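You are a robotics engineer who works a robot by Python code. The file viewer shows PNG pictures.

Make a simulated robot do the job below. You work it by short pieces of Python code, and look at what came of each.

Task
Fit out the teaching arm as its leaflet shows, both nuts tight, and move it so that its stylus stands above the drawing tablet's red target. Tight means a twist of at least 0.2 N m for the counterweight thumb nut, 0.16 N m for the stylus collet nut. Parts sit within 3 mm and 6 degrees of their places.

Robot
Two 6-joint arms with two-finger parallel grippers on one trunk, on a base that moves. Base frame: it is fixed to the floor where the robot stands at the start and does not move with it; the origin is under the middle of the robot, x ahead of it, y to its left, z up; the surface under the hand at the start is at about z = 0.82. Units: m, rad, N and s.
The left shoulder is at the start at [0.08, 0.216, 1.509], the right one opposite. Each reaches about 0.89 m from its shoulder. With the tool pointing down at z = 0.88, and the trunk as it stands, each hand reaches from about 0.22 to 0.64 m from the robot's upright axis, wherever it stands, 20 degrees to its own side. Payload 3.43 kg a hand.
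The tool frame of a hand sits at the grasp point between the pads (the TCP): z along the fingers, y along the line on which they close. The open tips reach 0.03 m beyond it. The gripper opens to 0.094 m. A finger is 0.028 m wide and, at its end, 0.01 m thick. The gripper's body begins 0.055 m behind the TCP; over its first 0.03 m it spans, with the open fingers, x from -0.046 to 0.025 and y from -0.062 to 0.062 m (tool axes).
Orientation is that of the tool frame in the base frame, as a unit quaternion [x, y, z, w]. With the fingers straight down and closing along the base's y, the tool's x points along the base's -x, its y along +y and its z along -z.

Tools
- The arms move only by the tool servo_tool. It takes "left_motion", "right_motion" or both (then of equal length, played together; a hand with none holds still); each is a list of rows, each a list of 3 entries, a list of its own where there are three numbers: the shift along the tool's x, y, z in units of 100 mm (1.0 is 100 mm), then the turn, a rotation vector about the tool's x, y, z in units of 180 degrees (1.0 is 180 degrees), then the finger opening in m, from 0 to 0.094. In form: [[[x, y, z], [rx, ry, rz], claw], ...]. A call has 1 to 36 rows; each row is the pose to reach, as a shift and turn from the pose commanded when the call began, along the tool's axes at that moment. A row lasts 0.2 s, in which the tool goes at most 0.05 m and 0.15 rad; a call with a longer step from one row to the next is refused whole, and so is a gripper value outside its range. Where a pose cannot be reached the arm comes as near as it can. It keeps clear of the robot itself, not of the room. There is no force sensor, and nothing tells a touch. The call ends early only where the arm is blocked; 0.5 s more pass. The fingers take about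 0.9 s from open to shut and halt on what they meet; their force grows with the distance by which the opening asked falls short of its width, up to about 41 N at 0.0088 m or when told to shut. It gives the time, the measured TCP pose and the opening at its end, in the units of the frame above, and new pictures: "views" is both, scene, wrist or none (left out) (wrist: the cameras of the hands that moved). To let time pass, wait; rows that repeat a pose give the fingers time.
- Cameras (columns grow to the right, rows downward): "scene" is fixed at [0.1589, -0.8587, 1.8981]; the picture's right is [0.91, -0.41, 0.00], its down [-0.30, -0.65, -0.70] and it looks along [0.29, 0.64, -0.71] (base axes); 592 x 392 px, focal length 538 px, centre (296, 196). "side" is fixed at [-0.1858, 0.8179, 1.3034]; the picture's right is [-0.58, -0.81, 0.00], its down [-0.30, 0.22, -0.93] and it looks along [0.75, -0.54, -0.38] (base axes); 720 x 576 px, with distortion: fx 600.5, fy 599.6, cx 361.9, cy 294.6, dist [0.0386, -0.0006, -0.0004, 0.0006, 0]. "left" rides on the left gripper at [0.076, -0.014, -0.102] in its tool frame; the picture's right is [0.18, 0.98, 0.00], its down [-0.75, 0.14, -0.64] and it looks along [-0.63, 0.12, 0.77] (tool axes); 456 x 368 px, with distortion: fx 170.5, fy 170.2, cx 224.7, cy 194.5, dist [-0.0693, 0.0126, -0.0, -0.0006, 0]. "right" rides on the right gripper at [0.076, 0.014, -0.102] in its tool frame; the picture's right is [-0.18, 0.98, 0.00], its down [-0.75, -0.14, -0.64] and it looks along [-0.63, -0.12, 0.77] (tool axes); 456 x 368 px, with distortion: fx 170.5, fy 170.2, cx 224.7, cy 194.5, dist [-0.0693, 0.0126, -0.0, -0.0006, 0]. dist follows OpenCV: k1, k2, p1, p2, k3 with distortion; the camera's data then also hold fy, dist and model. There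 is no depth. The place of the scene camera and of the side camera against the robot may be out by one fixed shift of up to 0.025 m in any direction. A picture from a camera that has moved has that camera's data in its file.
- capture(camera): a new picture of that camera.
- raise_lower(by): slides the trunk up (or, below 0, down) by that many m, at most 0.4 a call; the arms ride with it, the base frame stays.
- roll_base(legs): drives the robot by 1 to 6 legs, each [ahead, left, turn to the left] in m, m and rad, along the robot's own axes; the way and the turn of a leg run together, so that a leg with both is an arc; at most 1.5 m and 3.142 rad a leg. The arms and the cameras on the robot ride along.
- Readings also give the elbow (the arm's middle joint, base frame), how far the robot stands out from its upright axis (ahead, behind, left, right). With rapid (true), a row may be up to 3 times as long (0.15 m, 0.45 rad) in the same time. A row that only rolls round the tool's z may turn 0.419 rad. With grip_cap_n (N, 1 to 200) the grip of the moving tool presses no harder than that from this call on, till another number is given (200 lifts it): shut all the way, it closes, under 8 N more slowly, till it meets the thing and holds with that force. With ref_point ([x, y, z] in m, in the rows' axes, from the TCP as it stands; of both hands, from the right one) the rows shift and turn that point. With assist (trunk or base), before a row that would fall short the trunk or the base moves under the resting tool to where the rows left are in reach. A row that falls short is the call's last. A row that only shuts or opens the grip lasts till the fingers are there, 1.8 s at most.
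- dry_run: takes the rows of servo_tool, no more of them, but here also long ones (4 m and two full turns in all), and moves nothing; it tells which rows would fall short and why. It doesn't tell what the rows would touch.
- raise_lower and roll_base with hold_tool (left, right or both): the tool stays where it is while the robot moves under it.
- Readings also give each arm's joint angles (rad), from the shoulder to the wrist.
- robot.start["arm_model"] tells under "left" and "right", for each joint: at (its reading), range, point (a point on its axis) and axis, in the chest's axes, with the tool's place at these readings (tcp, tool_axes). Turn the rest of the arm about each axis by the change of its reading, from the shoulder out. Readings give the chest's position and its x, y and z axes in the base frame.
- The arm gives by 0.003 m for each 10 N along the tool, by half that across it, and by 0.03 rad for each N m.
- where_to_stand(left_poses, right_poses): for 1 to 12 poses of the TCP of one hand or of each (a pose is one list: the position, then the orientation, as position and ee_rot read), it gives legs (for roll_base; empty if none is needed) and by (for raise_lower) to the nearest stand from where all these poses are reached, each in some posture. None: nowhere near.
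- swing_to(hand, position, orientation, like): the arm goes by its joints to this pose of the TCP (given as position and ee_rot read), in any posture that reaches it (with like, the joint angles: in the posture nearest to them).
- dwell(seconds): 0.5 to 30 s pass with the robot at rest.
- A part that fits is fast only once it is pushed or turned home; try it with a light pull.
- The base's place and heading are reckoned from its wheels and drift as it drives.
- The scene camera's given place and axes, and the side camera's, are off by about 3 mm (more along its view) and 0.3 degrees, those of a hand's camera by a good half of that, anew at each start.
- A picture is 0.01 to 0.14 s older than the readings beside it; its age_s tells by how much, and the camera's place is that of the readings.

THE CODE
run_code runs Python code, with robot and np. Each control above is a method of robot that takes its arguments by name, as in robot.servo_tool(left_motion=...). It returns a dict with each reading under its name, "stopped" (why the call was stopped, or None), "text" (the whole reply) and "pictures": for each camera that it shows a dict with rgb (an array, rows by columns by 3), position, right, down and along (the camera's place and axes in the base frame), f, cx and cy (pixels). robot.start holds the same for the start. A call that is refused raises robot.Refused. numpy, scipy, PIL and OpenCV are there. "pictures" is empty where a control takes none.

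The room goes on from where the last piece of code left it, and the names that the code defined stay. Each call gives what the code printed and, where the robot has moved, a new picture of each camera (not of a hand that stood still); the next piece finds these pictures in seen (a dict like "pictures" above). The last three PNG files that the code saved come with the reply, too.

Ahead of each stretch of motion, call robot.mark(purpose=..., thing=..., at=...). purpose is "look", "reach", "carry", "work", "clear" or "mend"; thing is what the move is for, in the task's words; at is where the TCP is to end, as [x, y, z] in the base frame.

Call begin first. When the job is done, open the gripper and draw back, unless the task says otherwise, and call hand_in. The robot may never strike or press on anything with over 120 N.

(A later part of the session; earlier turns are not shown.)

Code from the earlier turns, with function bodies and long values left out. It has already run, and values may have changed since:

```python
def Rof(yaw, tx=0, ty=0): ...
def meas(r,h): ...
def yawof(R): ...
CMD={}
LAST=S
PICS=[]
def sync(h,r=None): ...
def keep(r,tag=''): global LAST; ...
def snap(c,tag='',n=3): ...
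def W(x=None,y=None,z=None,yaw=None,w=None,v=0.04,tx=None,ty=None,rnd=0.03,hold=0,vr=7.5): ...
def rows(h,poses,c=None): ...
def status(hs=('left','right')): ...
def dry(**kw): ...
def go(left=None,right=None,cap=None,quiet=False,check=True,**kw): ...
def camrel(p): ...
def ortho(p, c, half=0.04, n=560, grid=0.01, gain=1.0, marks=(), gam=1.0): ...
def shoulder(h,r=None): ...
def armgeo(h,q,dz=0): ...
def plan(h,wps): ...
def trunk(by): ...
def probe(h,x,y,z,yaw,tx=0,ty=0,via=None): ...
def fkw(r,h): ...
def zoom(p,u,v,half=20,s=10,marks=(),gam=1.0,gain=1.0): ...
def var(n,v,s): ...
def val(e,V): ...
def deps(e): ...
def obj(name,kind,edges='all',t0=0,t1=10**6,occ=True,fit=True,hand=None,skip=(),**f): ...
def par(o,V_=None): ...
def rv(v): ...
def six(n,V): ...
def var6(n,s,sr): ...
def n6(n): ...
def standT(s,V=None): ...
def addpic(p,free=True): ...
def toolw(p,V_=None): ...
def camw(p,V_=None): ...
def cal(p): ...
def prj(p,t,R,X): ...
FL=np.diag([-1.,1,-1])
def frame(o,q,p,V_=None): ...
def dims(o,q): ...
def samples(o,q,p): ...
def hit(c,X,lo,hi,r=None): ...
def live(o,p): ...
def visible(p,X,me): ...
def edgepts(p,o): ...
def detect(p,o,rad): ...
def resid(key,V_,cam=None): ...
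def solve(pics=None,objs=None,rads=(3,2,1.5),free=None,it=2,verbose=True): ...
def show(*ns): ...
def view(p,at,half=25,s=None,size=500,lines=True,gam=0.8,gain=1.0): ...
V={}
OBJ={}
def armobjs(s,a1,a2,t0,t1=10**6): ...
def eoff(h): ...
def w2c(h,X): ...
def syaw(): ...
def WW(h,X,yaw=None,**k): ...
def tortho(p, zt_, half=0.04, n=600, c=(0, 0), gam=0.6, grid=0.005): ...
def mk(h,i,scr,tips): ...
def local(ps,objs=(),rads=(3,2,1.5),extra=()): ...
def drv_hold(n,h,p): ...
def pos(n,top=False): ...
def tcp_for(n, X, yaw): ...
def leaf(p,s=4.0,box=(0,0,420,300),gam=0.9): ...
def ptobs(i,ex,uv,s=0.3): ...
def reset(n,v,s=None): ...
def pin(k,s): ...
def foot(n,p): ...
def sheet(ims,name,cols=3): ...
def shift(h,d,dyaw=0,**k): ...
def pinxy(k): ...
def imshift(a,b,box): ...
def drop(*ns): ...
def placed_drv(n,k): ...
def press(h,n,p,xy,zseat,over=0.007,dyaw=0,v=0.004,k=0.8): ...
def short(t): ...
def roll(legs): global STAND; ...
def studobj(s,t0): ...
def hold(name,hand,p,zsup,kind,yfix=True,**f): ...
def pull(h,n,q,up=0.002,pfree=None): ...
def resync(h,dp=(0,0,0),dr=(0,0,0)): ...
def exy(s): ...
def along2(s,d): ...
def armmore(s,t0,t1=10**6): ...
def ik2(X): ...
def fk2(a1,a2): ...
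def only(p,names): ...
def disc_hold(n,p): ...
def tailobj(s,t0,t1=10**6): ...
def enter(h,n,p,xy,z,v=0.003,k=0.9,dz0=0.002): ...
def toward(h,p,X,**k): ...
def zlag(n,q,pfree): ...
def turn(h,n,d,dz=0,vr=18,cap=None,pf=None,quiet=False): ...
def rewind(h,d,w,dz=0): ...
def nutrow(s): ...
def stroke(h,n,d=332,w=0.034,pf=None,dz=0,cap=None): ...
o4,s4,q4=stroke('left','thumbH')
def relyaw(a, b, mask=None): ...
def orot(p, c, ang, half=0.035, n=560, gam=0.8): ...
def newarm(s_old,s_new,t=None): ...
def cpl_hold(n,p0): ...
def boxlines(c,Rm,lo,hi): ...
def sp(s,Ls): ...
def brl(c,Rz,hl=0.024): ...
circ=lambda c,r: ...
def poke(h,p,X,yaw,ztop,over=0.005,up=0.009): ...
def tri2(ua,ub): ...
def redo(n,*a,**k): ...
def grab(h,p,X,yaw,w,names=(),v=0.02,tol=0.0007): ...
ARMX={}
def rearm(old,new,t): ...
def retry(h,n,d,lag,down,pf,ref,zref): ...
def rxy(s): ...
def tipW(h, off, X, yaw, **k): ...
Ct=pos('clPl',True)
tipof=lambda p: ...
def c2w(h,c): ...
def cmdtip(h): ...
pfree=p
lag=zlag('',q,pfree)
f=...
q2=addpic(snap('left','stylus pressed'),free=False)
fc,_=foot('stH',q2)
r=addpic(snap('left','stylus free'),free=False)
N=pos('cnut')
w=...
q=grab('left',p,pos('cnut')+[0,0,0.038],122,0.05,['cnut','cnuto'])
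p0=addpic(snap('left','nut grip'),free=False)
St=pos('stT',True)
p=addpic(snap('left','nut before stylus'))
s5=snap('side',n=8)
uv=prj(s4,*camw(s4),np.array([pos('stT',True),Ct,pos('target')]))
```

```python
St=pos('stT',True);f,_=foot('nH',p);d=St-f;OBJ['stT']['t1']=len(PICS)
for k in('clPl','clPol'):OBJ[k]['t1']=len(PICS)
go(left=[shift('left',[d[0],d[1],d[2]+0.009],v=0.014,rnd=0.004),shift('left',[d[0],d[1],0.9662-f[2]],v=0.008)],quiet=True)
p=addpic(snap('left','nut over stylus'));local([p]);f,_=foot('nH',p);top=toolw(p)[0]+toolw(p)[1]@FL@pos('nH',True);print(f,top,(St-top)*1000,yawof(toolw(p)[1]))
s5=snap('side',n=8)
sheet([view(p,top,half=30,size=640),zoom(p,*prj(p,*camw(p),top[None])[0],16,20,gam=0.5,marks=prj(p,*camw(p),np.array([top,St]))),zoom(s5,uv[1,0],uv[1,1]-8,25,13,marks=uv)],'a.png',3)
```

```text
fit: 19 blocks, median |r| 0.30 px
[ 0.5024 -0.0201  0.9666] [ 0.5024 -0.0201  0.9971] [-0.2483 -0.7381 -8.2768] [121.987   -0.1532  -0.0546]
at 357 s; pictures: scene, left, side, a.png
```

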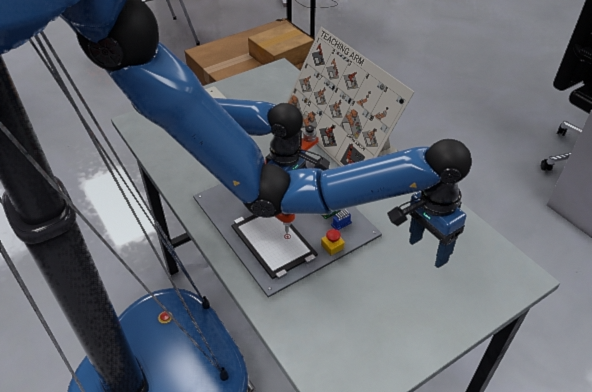

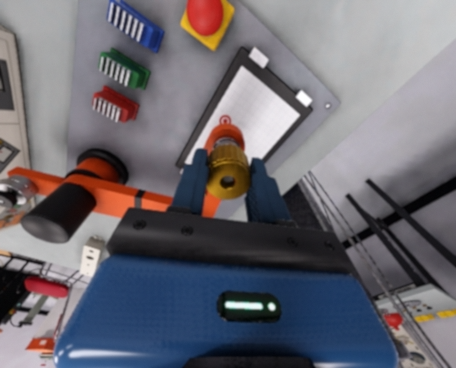

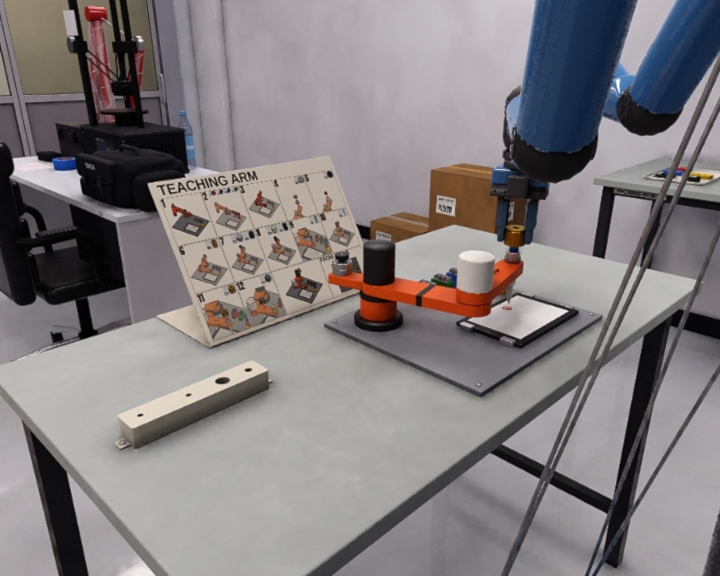

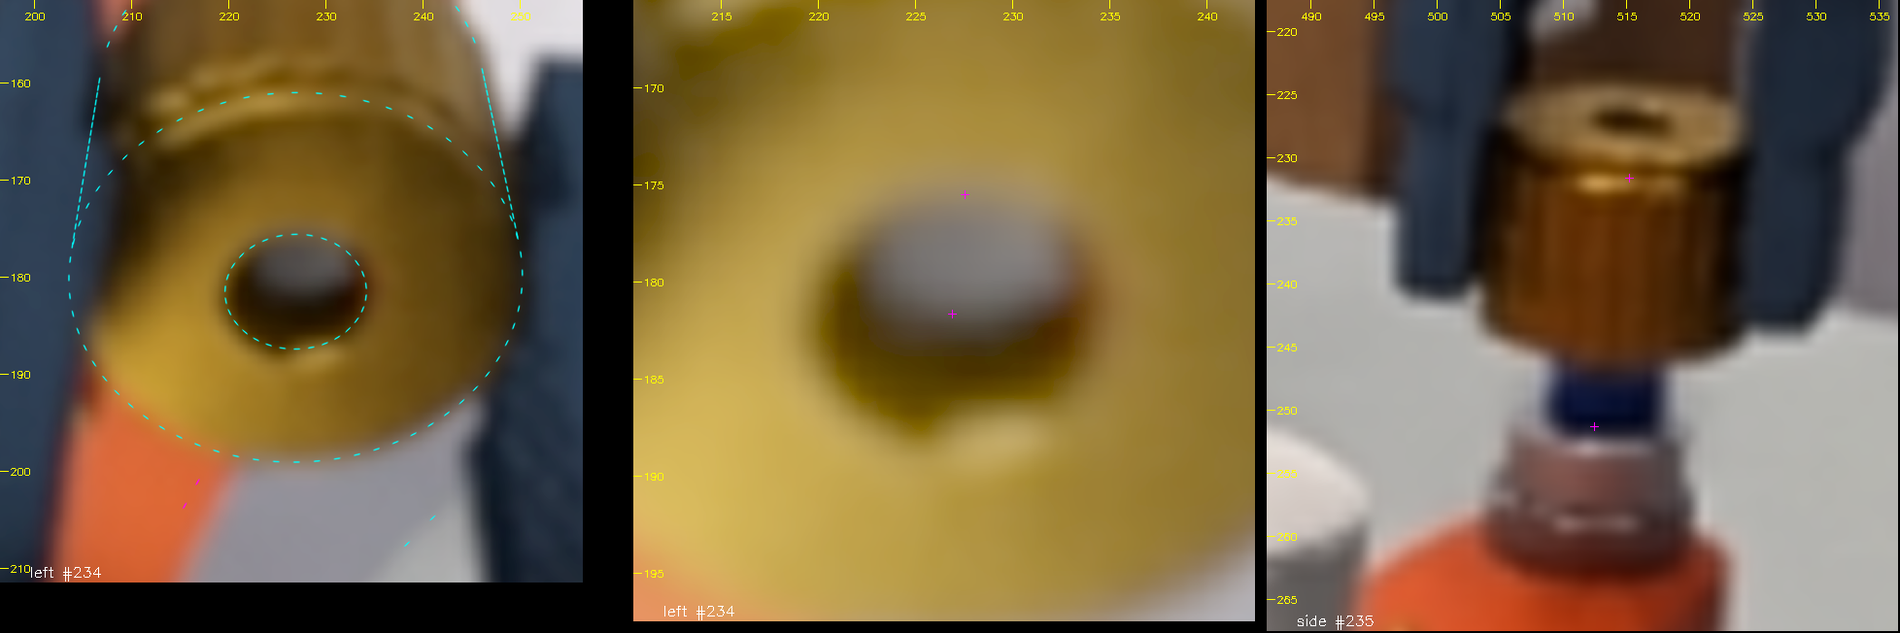

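```python
pfree=p
go(left=[shift('left',[-0.0003,-0.0003,-0.001],v=0.0013,rnd=0),shift('left',[-0.0003,-0.0003,-0.009],v=0.002)],quiet=True)
q=addpic(snap('left','nut on stylus'),free=False);local([q]);f,_=foot('nH',q);lag=zlag('',q,pfree);Rg=pos('ringl',True);print(f,(Rg-f)*1000,yawof(toolw(q)[1]),lag)
if abs(lag)<0.0012:
    OBJ['nHo']['t1']=len(PICS)-1
    d=Rg-f
    go(left=[shift('left',[d[0]*0.8,d[1]*0.8,d[2]+0.004],v=0.004)],quiet=True)
    p=addpic(snap('left','nut above ring'));local([p]);f,_=foot('nH',p);print(f,(Rg-f)*1000,yawof(toolw(p)[1]),zlag('',p,pfree));q=p
s5=snap('side',n=8)
sheet([view(q,f+[0,0,0.02],half=35,size=640),zoom(s5,uv[1,0],uv[1,1]-4,25,13,marks=uv)],'a.png',3)
```

```text
fit: 19 blocks, median |r| 0.32 px
[ 0.5016 -0.0199  0.9575] [  1.5377   0.0999 -15.6735] [121.9627  -0.1981  -0.0854] -0.00013008144816084588
fit: 16 blocks, median |r| 0.29 px
[ 0.5028 -0.0205  0.9453] [ 0.4025  0.6992 -3.4677] [121.9909  -0.1065  -0.1099] -0.0006628920856481813
at 360 s; pictures: scene, left, side, a.png
```

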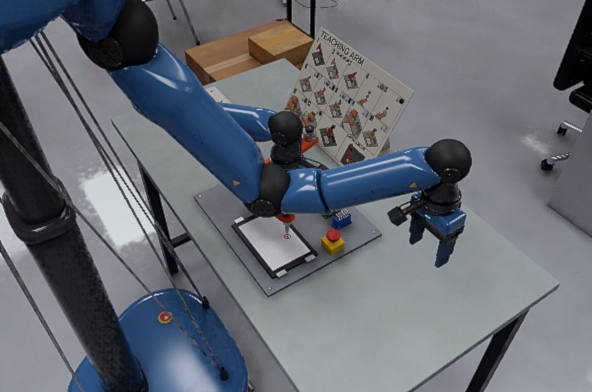

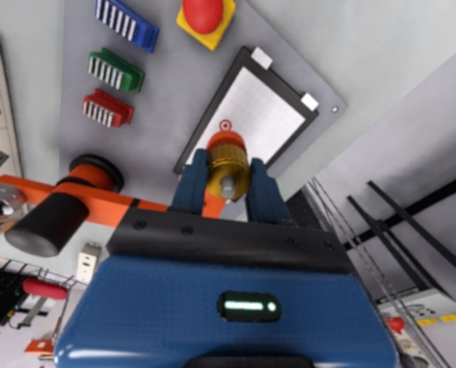

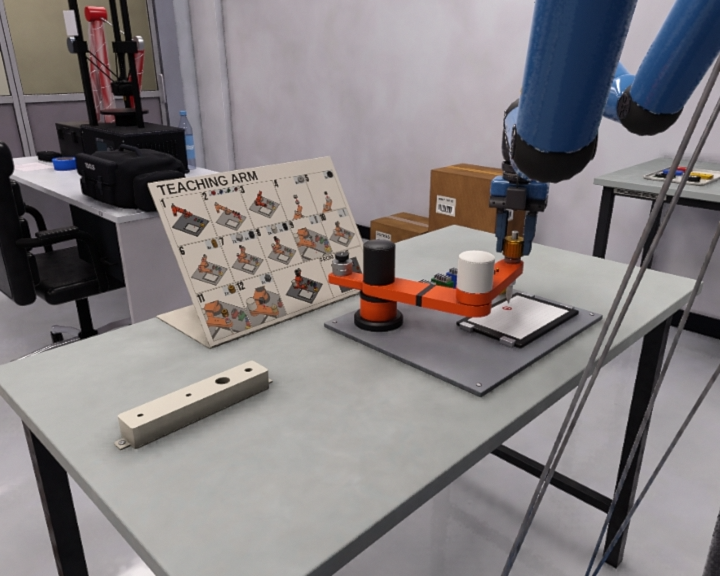

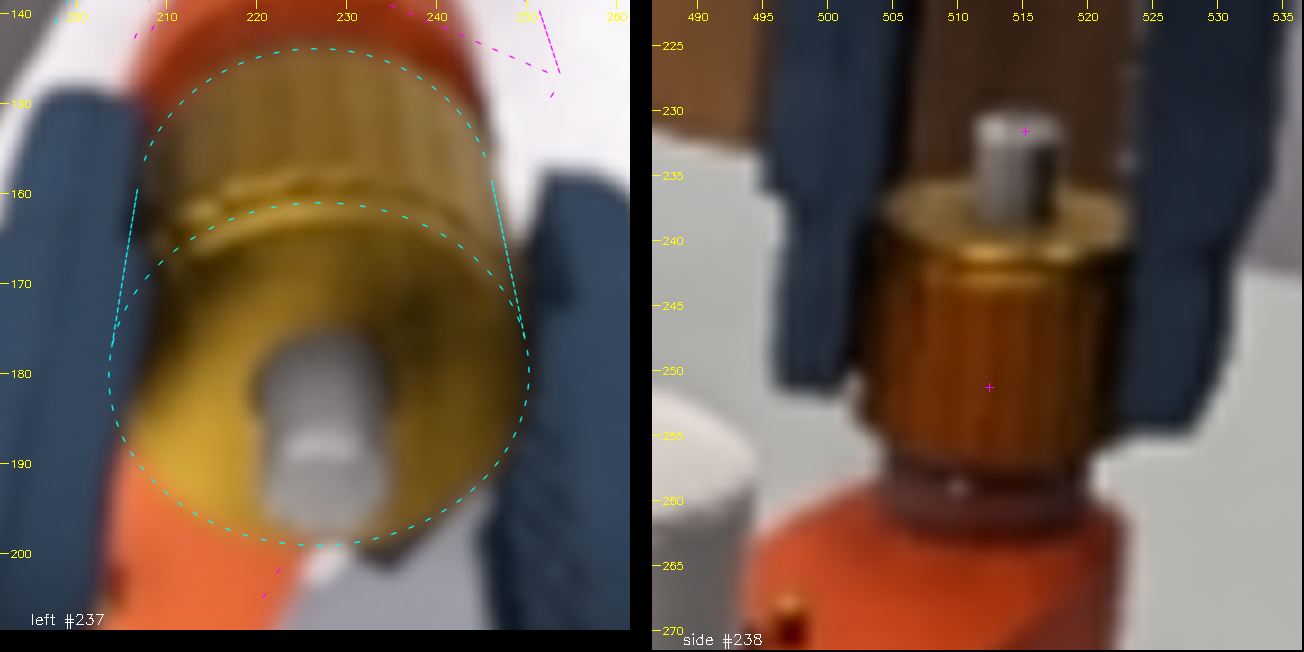

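```python
pfree=p;OBJ['ringl']['t1']=len(PICS)-3
q,lag=enter('left','nH',p,Rg[:2],Rg[2]-0.0035,k=0.8,dz0=0.001,v=0.002);print(yawof(toolw(q)[1]),zlag('',q,pfree),foot('nH',q)[0][2]-V['z2'])
s5=snap('side',n=8)
sheet([view(q,f+[0,0,0.02],half=35,size=640),zoom(s5,uv[1,0],uv[1,1]-4,25,13,marks=uv)],'a.png',3)
```

```text
fit: 16 blocks, median |r| 0.29 px
entered foot [ 0.5034 -0.0202  0.9417] off [-0.2071  0.3611] lag mm 3.3
[121.9803  -0.0449  -0.0705] 0.00332035033248268 0.009154330395189536
at 361 s; pictures: scene, left, side, a.png
```

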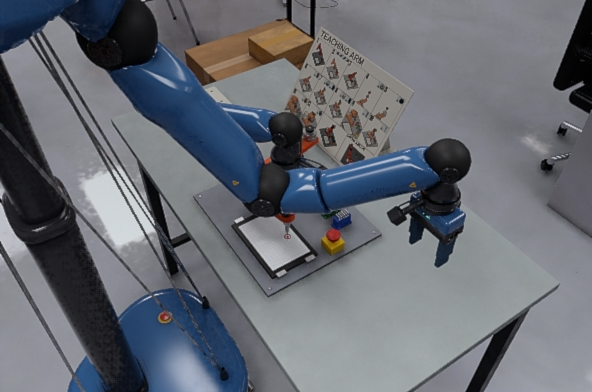

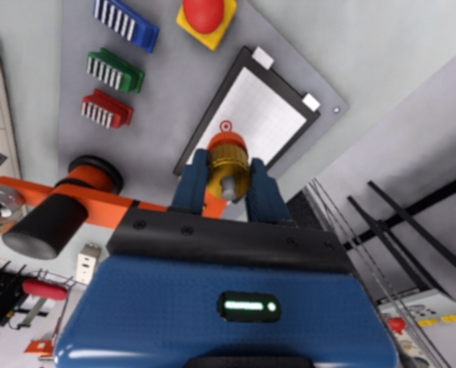

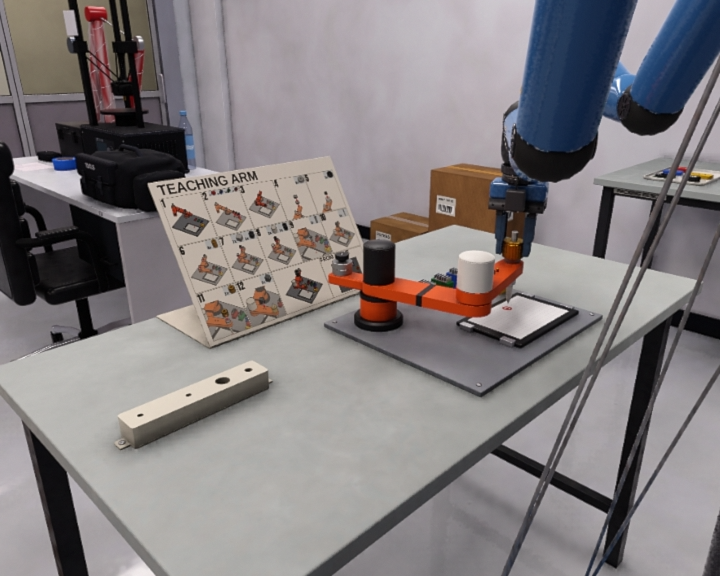

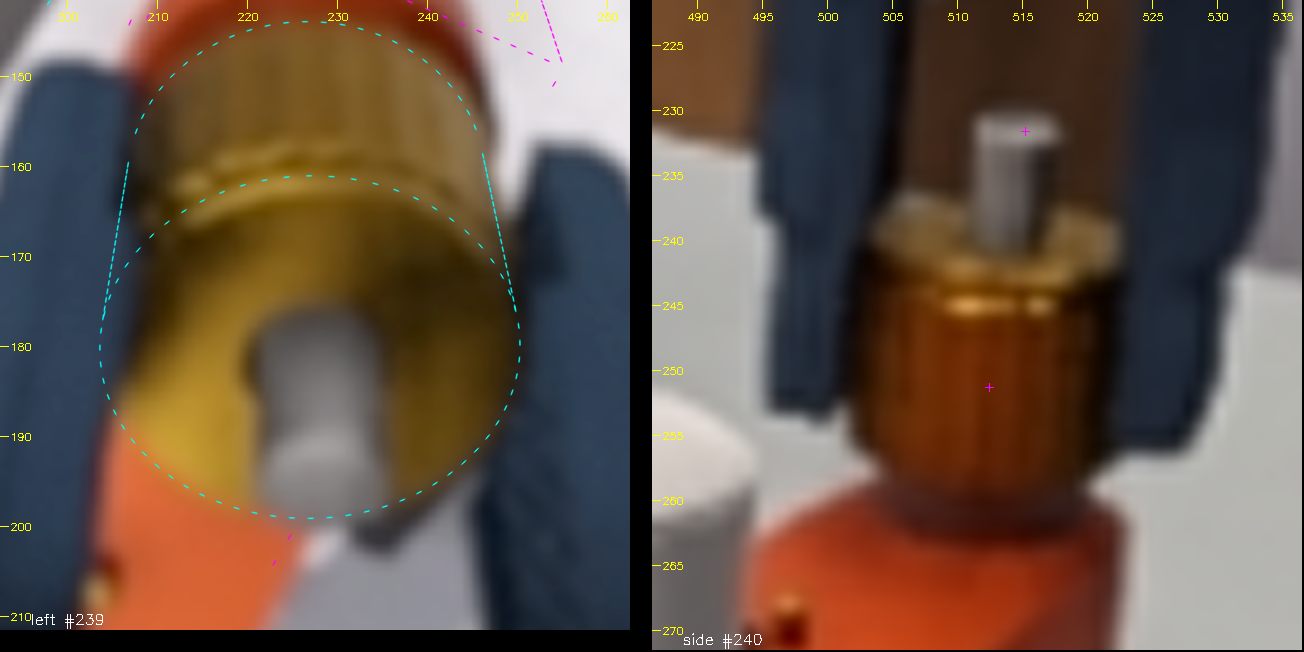

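```python
robot.mark(purpose='work',thing='screw on the collet nut',at=[0.503,-0.020,0.973])
dry(left=[shift('left',[0,0,-0.0005],-332,vr=18)])
n0=q;sN0=s5
n1_=turn('left','nH',-332,dz=-0.0005,cap=16,pf=pfree);print('nut above link',foot('nH',n1_)[0]-[0,0,V['z2']])
s5=snap('side',n=8)
sheet([view(n1_,f+[0,0,0.02],half=35,size=640),zoom(sN0,uv[1,0],uv[1,1]-4,25,13),zoom(s5,uv[1,0],uv[1,1]-4,25,13)],'a.png',3)
```

```text
left 58 rows: every row is in reach
fit: 14 blocks, median |r| 0.27 px
yaw cmd -210.0  lag deg -0.10  tilt [0.06 0.  ] tcp [ 0.5041 -0.0196  0.9743] zlag -1.4 w 0.0377 q7 -2.89
nut above link [ 0.5041 -0.0193  0.0039]
at 373 s; pictures: scene, left, side, a.png
```

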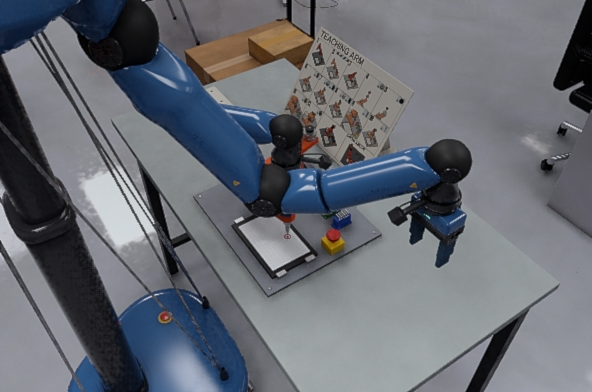

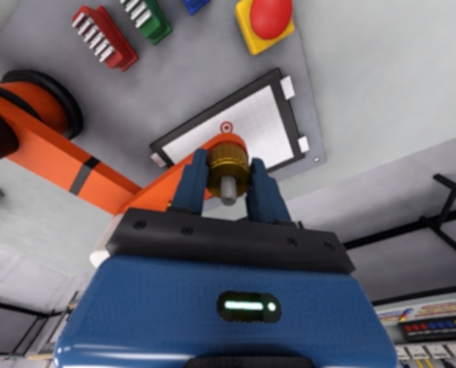

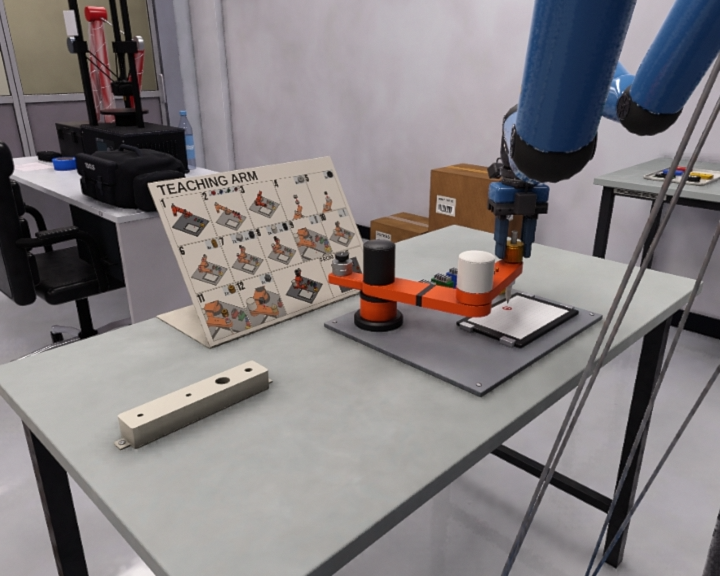

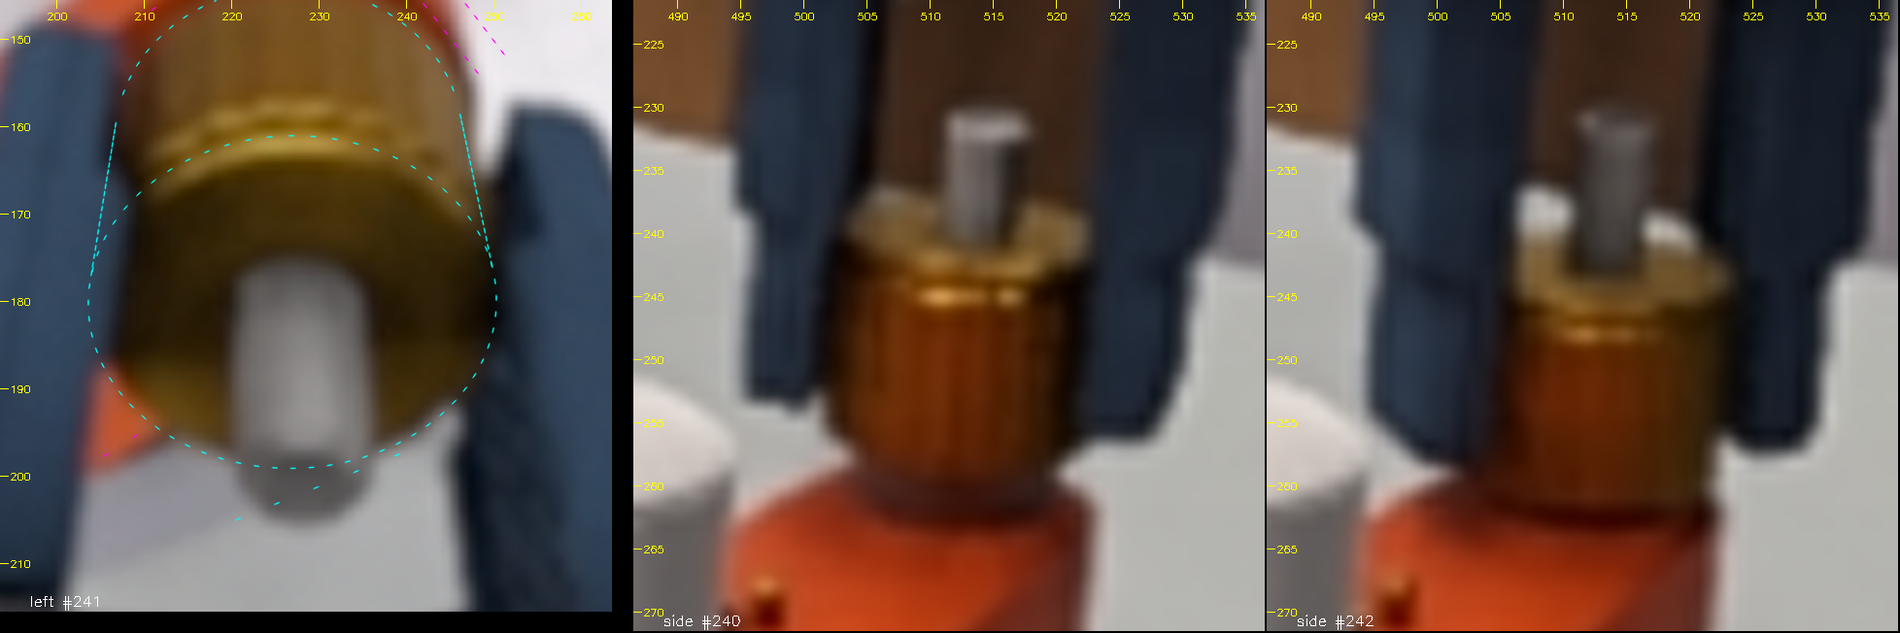

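```python
sN1=s5
go(left=[W(w=0.047)],quiet=True)
go(left=[shift('left',[0,0,0],332,vr=22)],quiet=True)
o2=addpic(snap('left','nut open'),free=True);OBJ['nH']['t1']=o2['id']
obj('nP','cyl',t0=o2['id'],x=(0.5035,0.002),y=(-0.0198,0.002),z0=(0.936,0.002),h='cnut_h',r='cnut_r')
local([o2],['nP']);show('nP');print(toolw(o2)[0],yawof(toolw(o2)[1]));OBJ['nP']['t1']=o2['id']+1
d=pos('nP')+[0,0,0.037]-toolw(o2)[0];print(d*1000)
sN1b=snap('side',n=8)
go(left=[shift('left',[d[0]*0.5,d[1]*0.5,d[2]],w=0.042,rnd=0),shift('left',[d[0]*0.5,d[1]*0.5,d[2]],w=0)],quiet=True,cap=15)
g2=addpic(snap('left','nut regrip'),free=False);local([g2]);pfree=g2;print(toolw(g2)[0],yawof(toolw(g2)[1]),LAST['left_width'])
n2_=turn('left','nH',-166,pf=pfree)
sN2=snap('side',n=8)
sheet([view(o2,pos('nP')+[0,0,0.02],half=35,size=640),zoom(sN1b,uv[1,0],uv[1,1]-4,25,13),zoom(sN2,uv[1,0],uv[1,1]-4,25,13)],'a.png',3)
```

```text
fit: 16 blocks, median |r| 0.28 px
nP x=503.7(0.4) y=-20.3(0.4) z0=936.6(0.9) h=30.5(0.1) r=18.6(0.0) views [243]
[ 0.504  -0.0199  0.9756] [122.2913  -0.0113   0.1216]
[-0.3403 -0.4785 -1.9807]
fit: 15 blocks, median |r| 0.28 px
[ 0.5034 -0.0204  0.9733] [121.9912  -0.0138  -0.1488] 0.0382
fit: 12 blocks, median |r| 0.21 px
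yaw cmd -44.0  lag deg 0.00  tilt [0.08 0.02] tcp [ 0.5019 -0.0196  0.9725] zlag -0.8 w 0.0377 q7 0.014
at 382 s; pictures: scene, left, side, a.png
```

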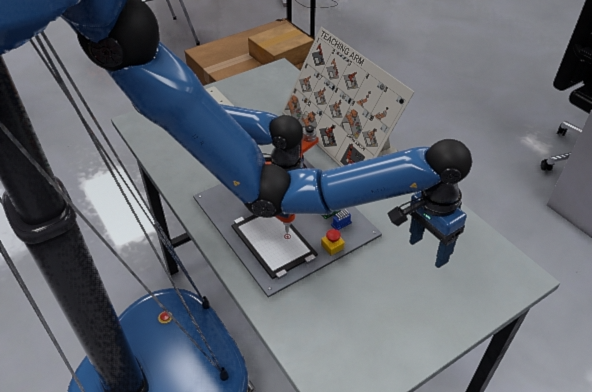

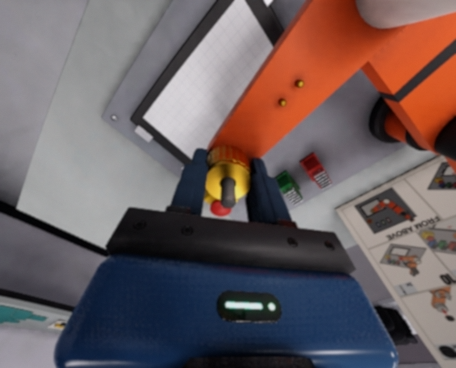

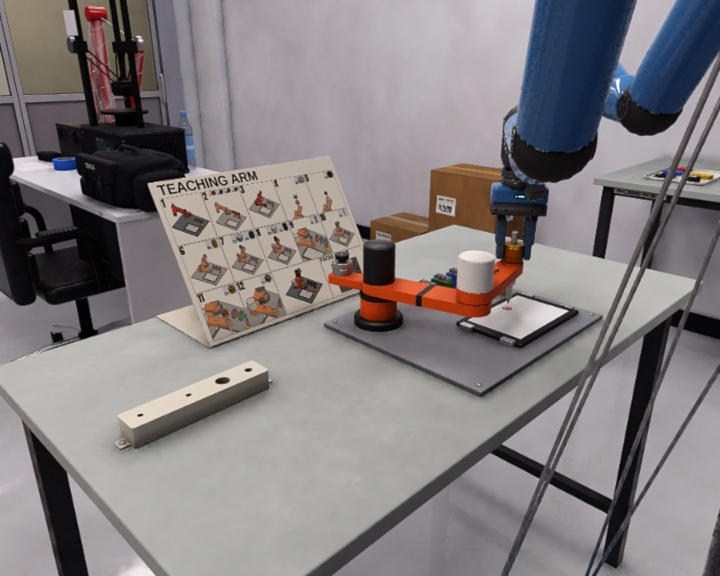

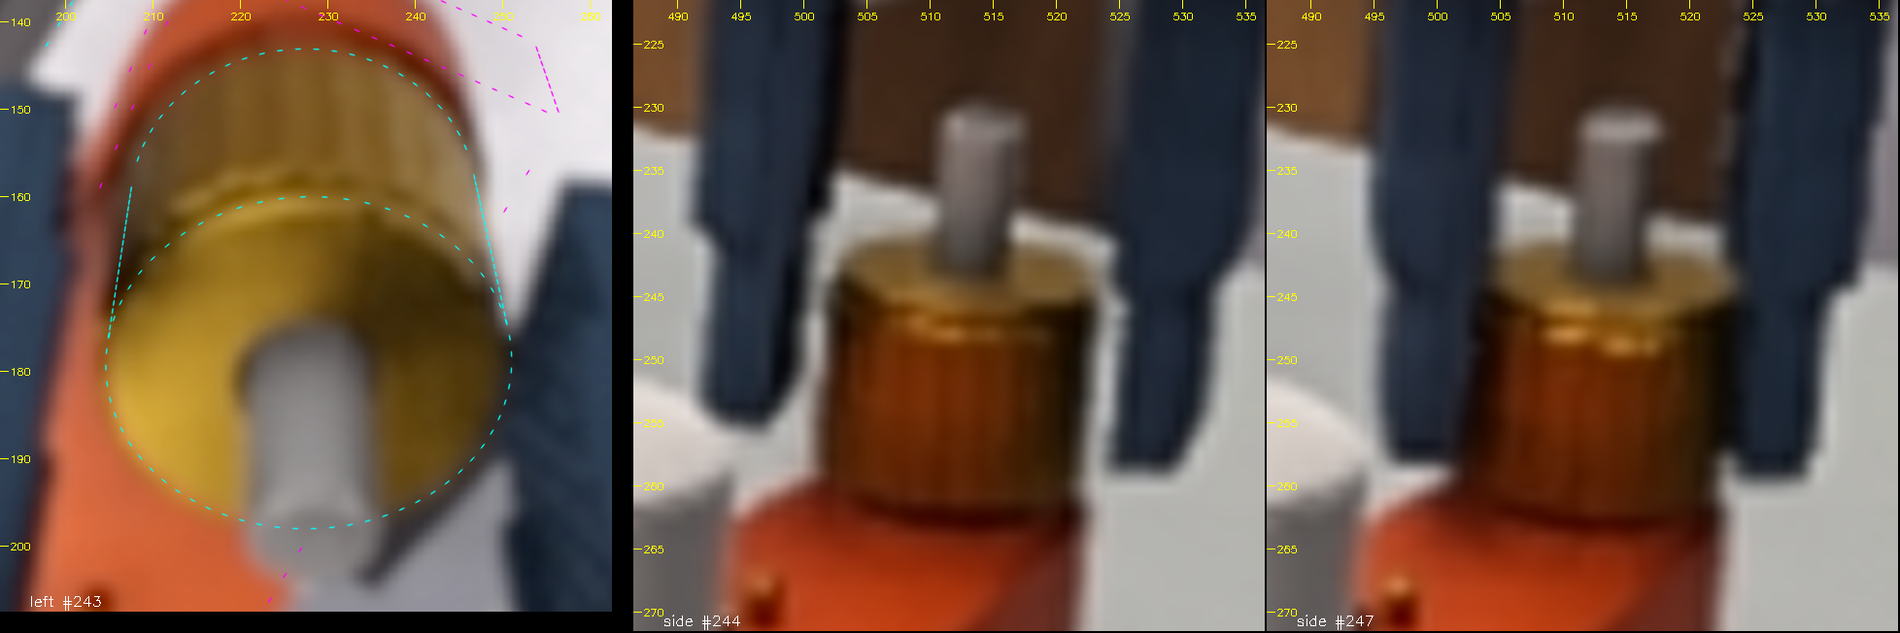

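```python
n3_=turn('left','nH',-166,pf=pfree)
sN3=snap('side',n=8)
print(relyaw(n1_,n3_))
sheet([zoom(n1_,228,175,35,9),zoom(n3_,228,175,35,9),zoom(sN3,uv[1,0],uv[1,1]-4,25,13)],'a.png',3)
```

```text
fit: 13 blocks, median |r| 0.25 px
yaw cmd -210.0  lag deg 0.07  tilt [ 0.09 -0.06] tcp [ 0.5037 -0.0199  0.972 ] zlag -1.3 w 0.0377 q7 -2.883
[-0.38  0.22 -2.38 -0.2  -0.07  0.21]
at 385 s; pictures: scene, left, side, a.png
```

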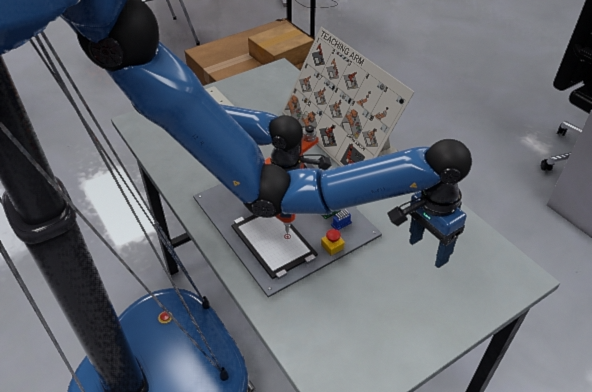

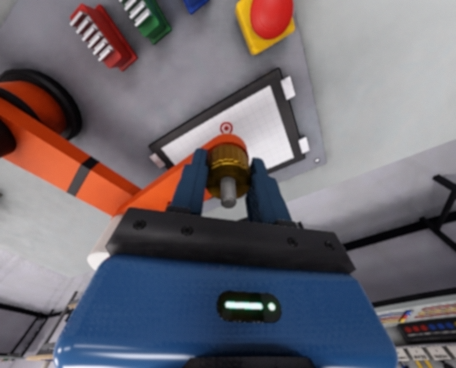

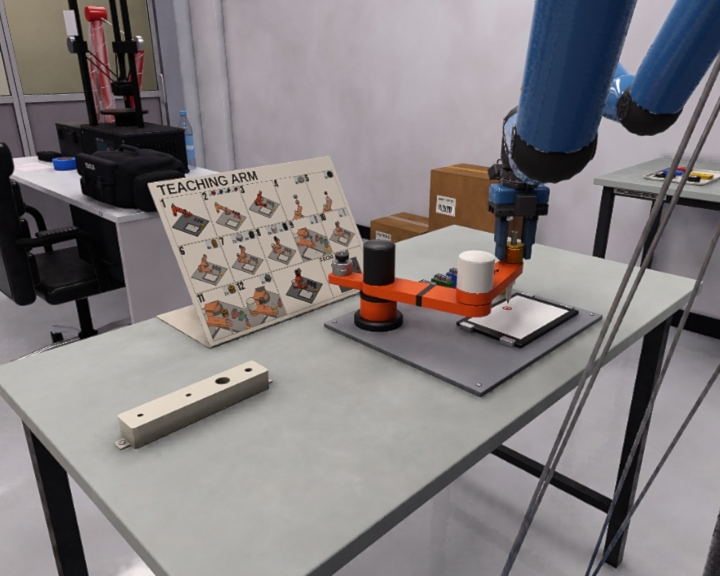

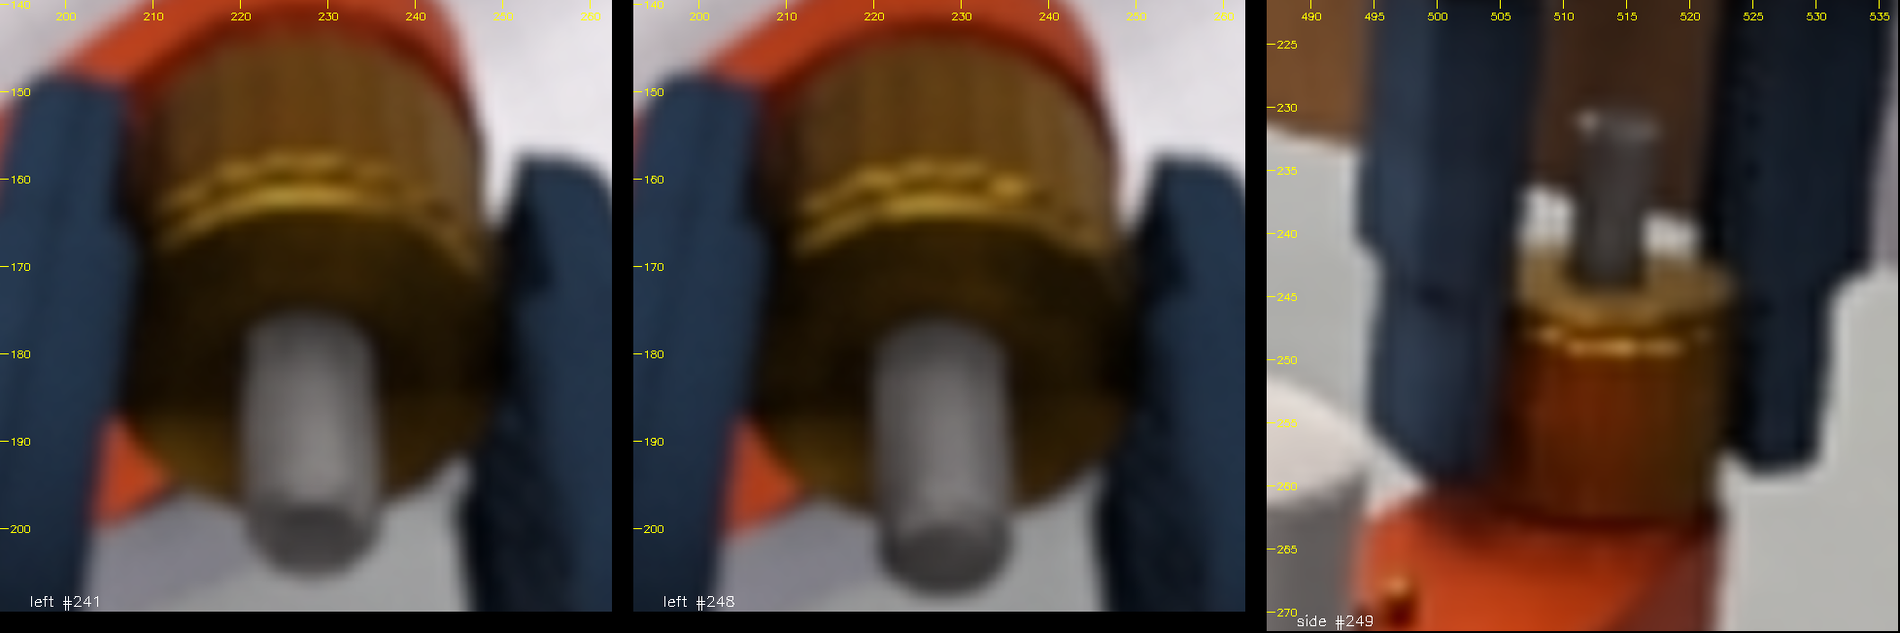

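```python
def nstroke(dz,cap=15):
    go(left=[W(w=0.047)],quiet=True)
    oe=addpic(snap('left','nut released'),free=False)
    go(left=[shift('left',[0,0,0],122.0269-CMD['left'][3],vr=22)],quiet=True)
    o=addpic(snap('left','nut open'),free=False);local([o]);s=snap('side',n=8)
    go(left=[shift('left',[0,0,dz],w=0.042,rnd=0),shift('left',[0,0,dz],w=0)],quiet=True,cap=cap)
    g=addpic(snap('left','nut regrip'),free=False);local([g]);print('regrip',toolw(g)[0],yawof(toolw(g)[1]));return oe,o,s,g
oe3,o3,sO3,g3=nstroke(-0.0014);print('spring-back at release',relyaw(n3_,oe3))
n4_=turn('left','nH',-166,pf=g3);print(relyaw(n2_,n4_))
sN4=snap('side',n=8)
sheet([zoom(n2_,228,175,35,9),zoom(n4_,228,175,35,9),zoom(sO3,uv[1,0],uv[1,1]-4,25,13)],'a.png',3)
```

```text
fit: 15 blocks, median |r| 0.30 px
fit: 15 blocks, median |r| 0.28 px
regrip [ 0.503  -0.0197  0.9723] [122.1049  -0.1117   0.0488]
spring-back at release [-0.42 -0.41  1.99  0.25  0.02  0.05]
fit: 12 blocks, median |r| 0.28 px
yaw cmd -44.0  lag deg 0.19  tilt [0.07 0.09] tcp [ 0.5021 -0.0202  0.9712] zlag -1.1 w 0.0378 q7 0.016
[ 0.27 -0.61 -1.15  0.07  0.18  0.1 ]
at 395 s; pictures: scene, left, side, a.png
```

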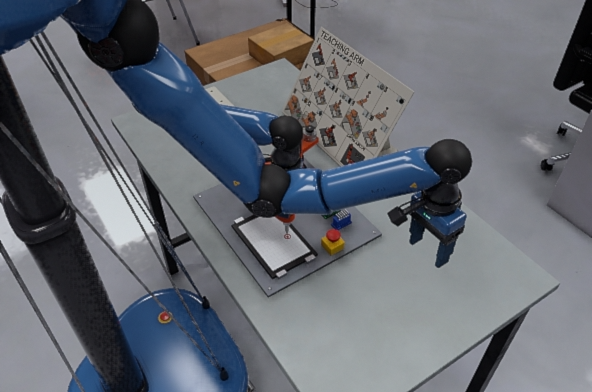

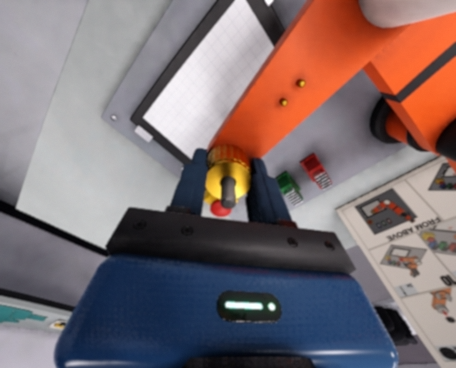

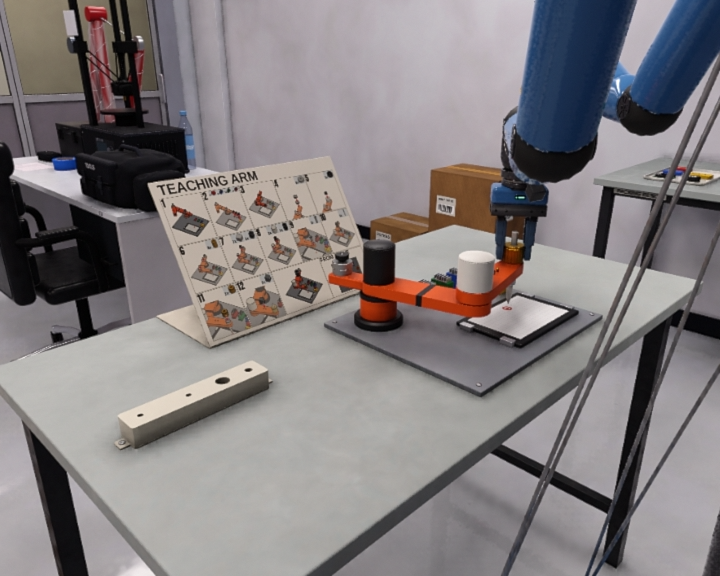

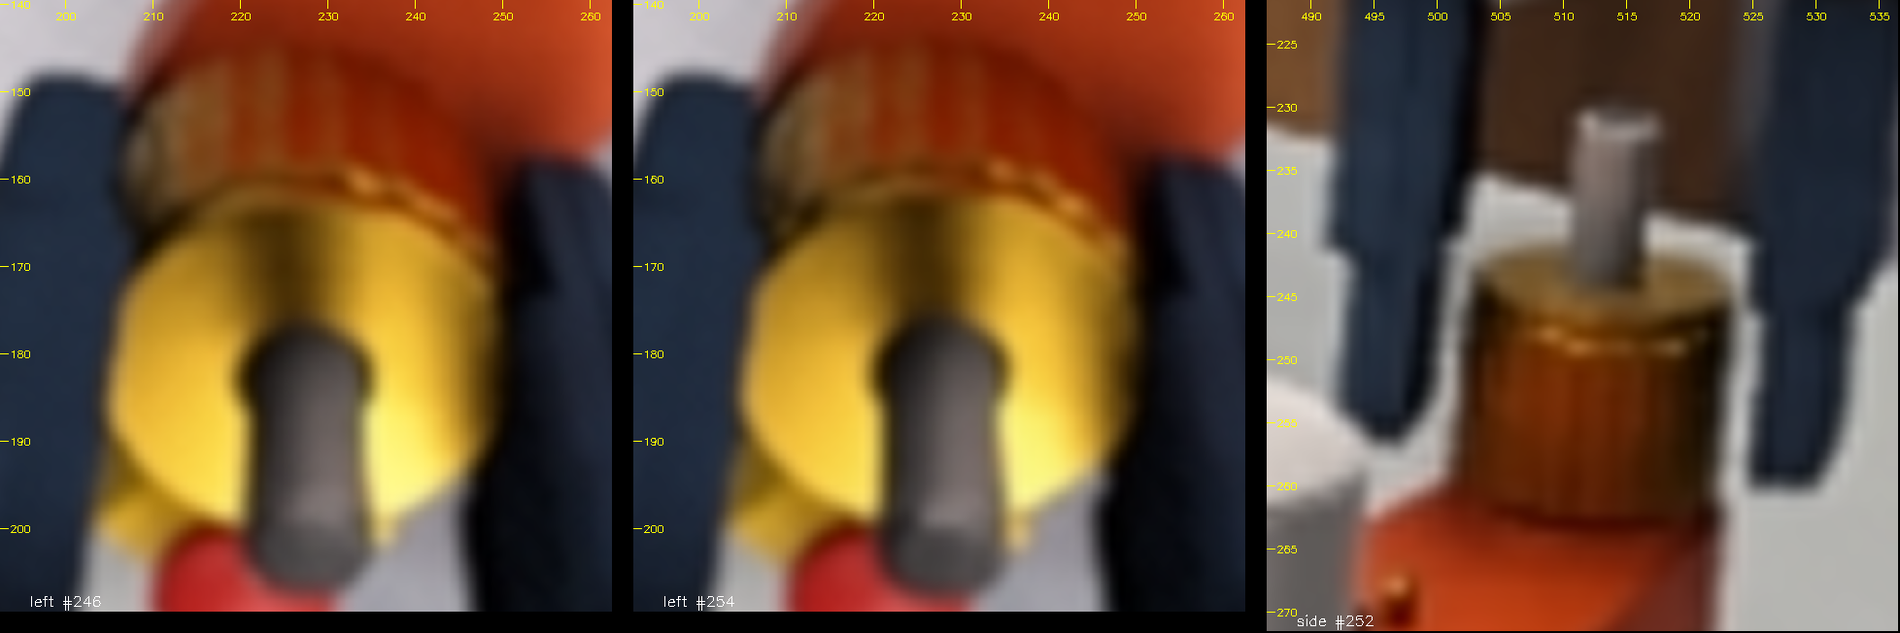

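```python
n5_=turn('left','nH',-166,pf=g3);print(relyaw(n3_,n5_),relyaw(oe3,n5_))
sN5=snap('side',n=8)
sheet([zoom(n3_,228,175,35,9),zoom(n5_,228,175,35,9),zoom(sN5,uv[1,0],uv[1,1]-4,25,13)],'a.png',3)
```

```text
fit: 12 blocks, median |r| 0.24 px
yaw cmd -210.0  lag deg 0.22  tilt [ 0.2  -0.04] tcp [ 0.5032 -0.0189  0.971 ] zlag -1.3 w 0.0378 q7 -2.882
[-0.46  0.81 -0.97  0.15  0.08  0.23] [-0.15  1.44 -3.17 -0.17 -0.01  0.16]
at 397 s; pictures: scene, left, side, a.png
```

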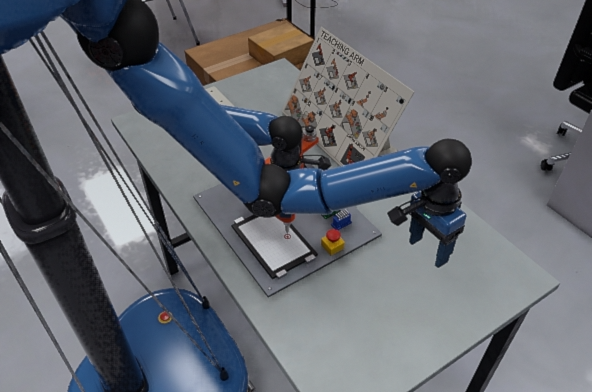

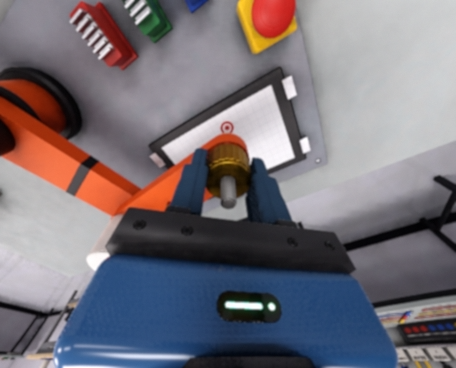

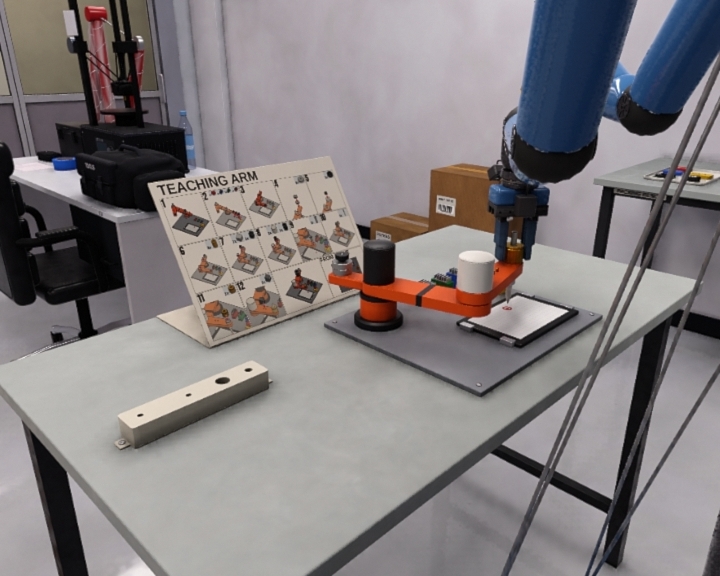

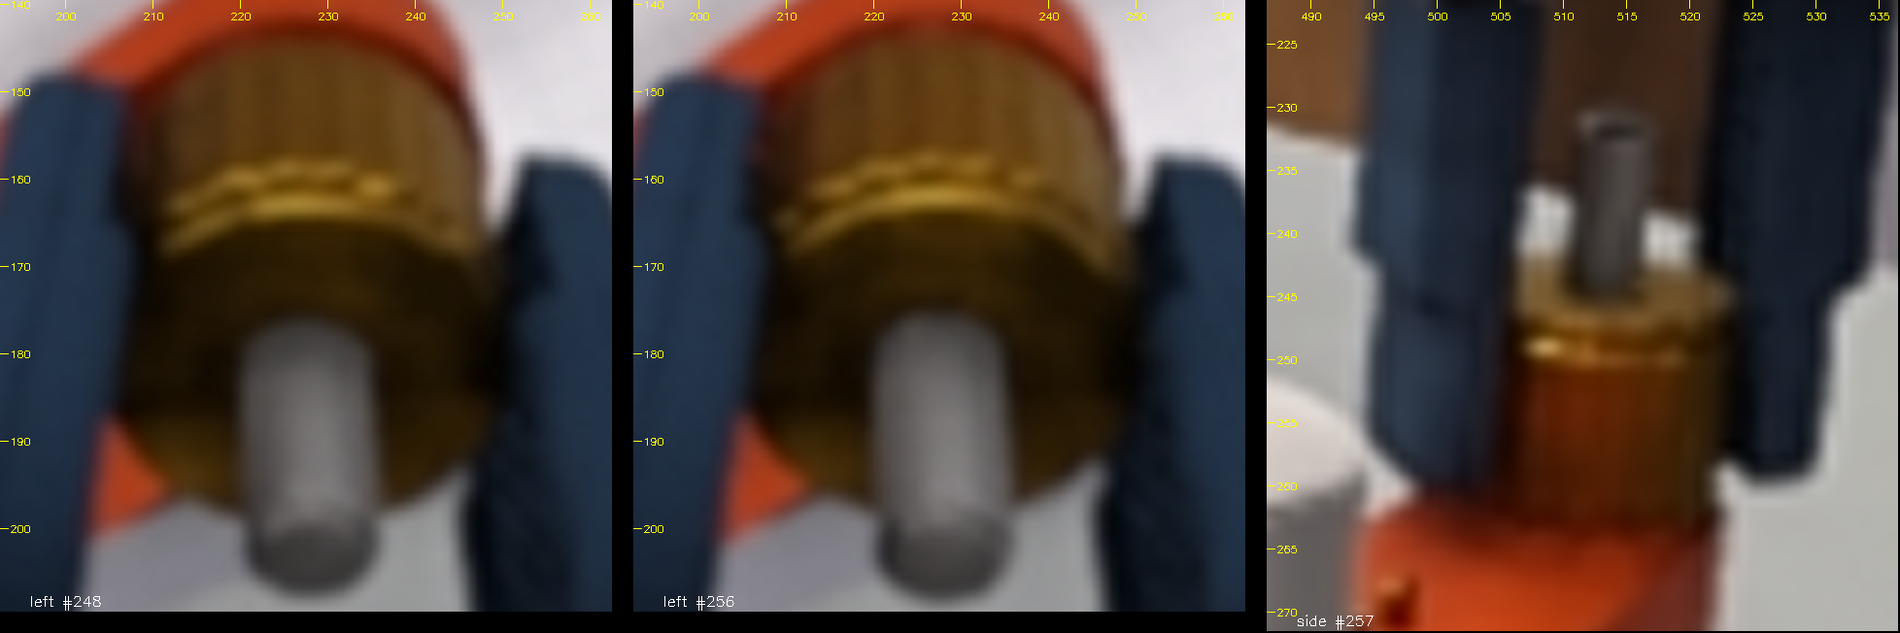

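```python
oe4,o4,sO4,g4=nstroke(-0.0012);print('spring-back at release',relyaw(n5_,oe4))
n6_=turn('left','nH',-55,pf=g4)
sheet([zoom(g4,228,165,28,11,gam=0.7),zoom(n6_,228,165,28,11,gam=0.7),zoom(sO4,uv[1,0],uv[1,1]-4,25,13)],'a.png',3)
```

```text
fit: 15 blocks, median |r| 0.27 px
fit: 14 blocks, median |r| 0.26 px
regrip [ 0.5028 -0.0196  0.9711] [122.1562  -0.0085  -0.0905]
spring-back at release [-0.39 -2.61  1.8   0.06 -0.26 -0.22]
fit: 11 blocks, median |r| 0.32 px
yaw cmd 67.0  lag deg -0.27  tilt [0.09 0.  ] tcp [ 0.5028 -0.0196  0.9705] zlag -0.6 w 0.0378 q7 1.944
at 404 s; pictures: scene, left, side, a.png
```

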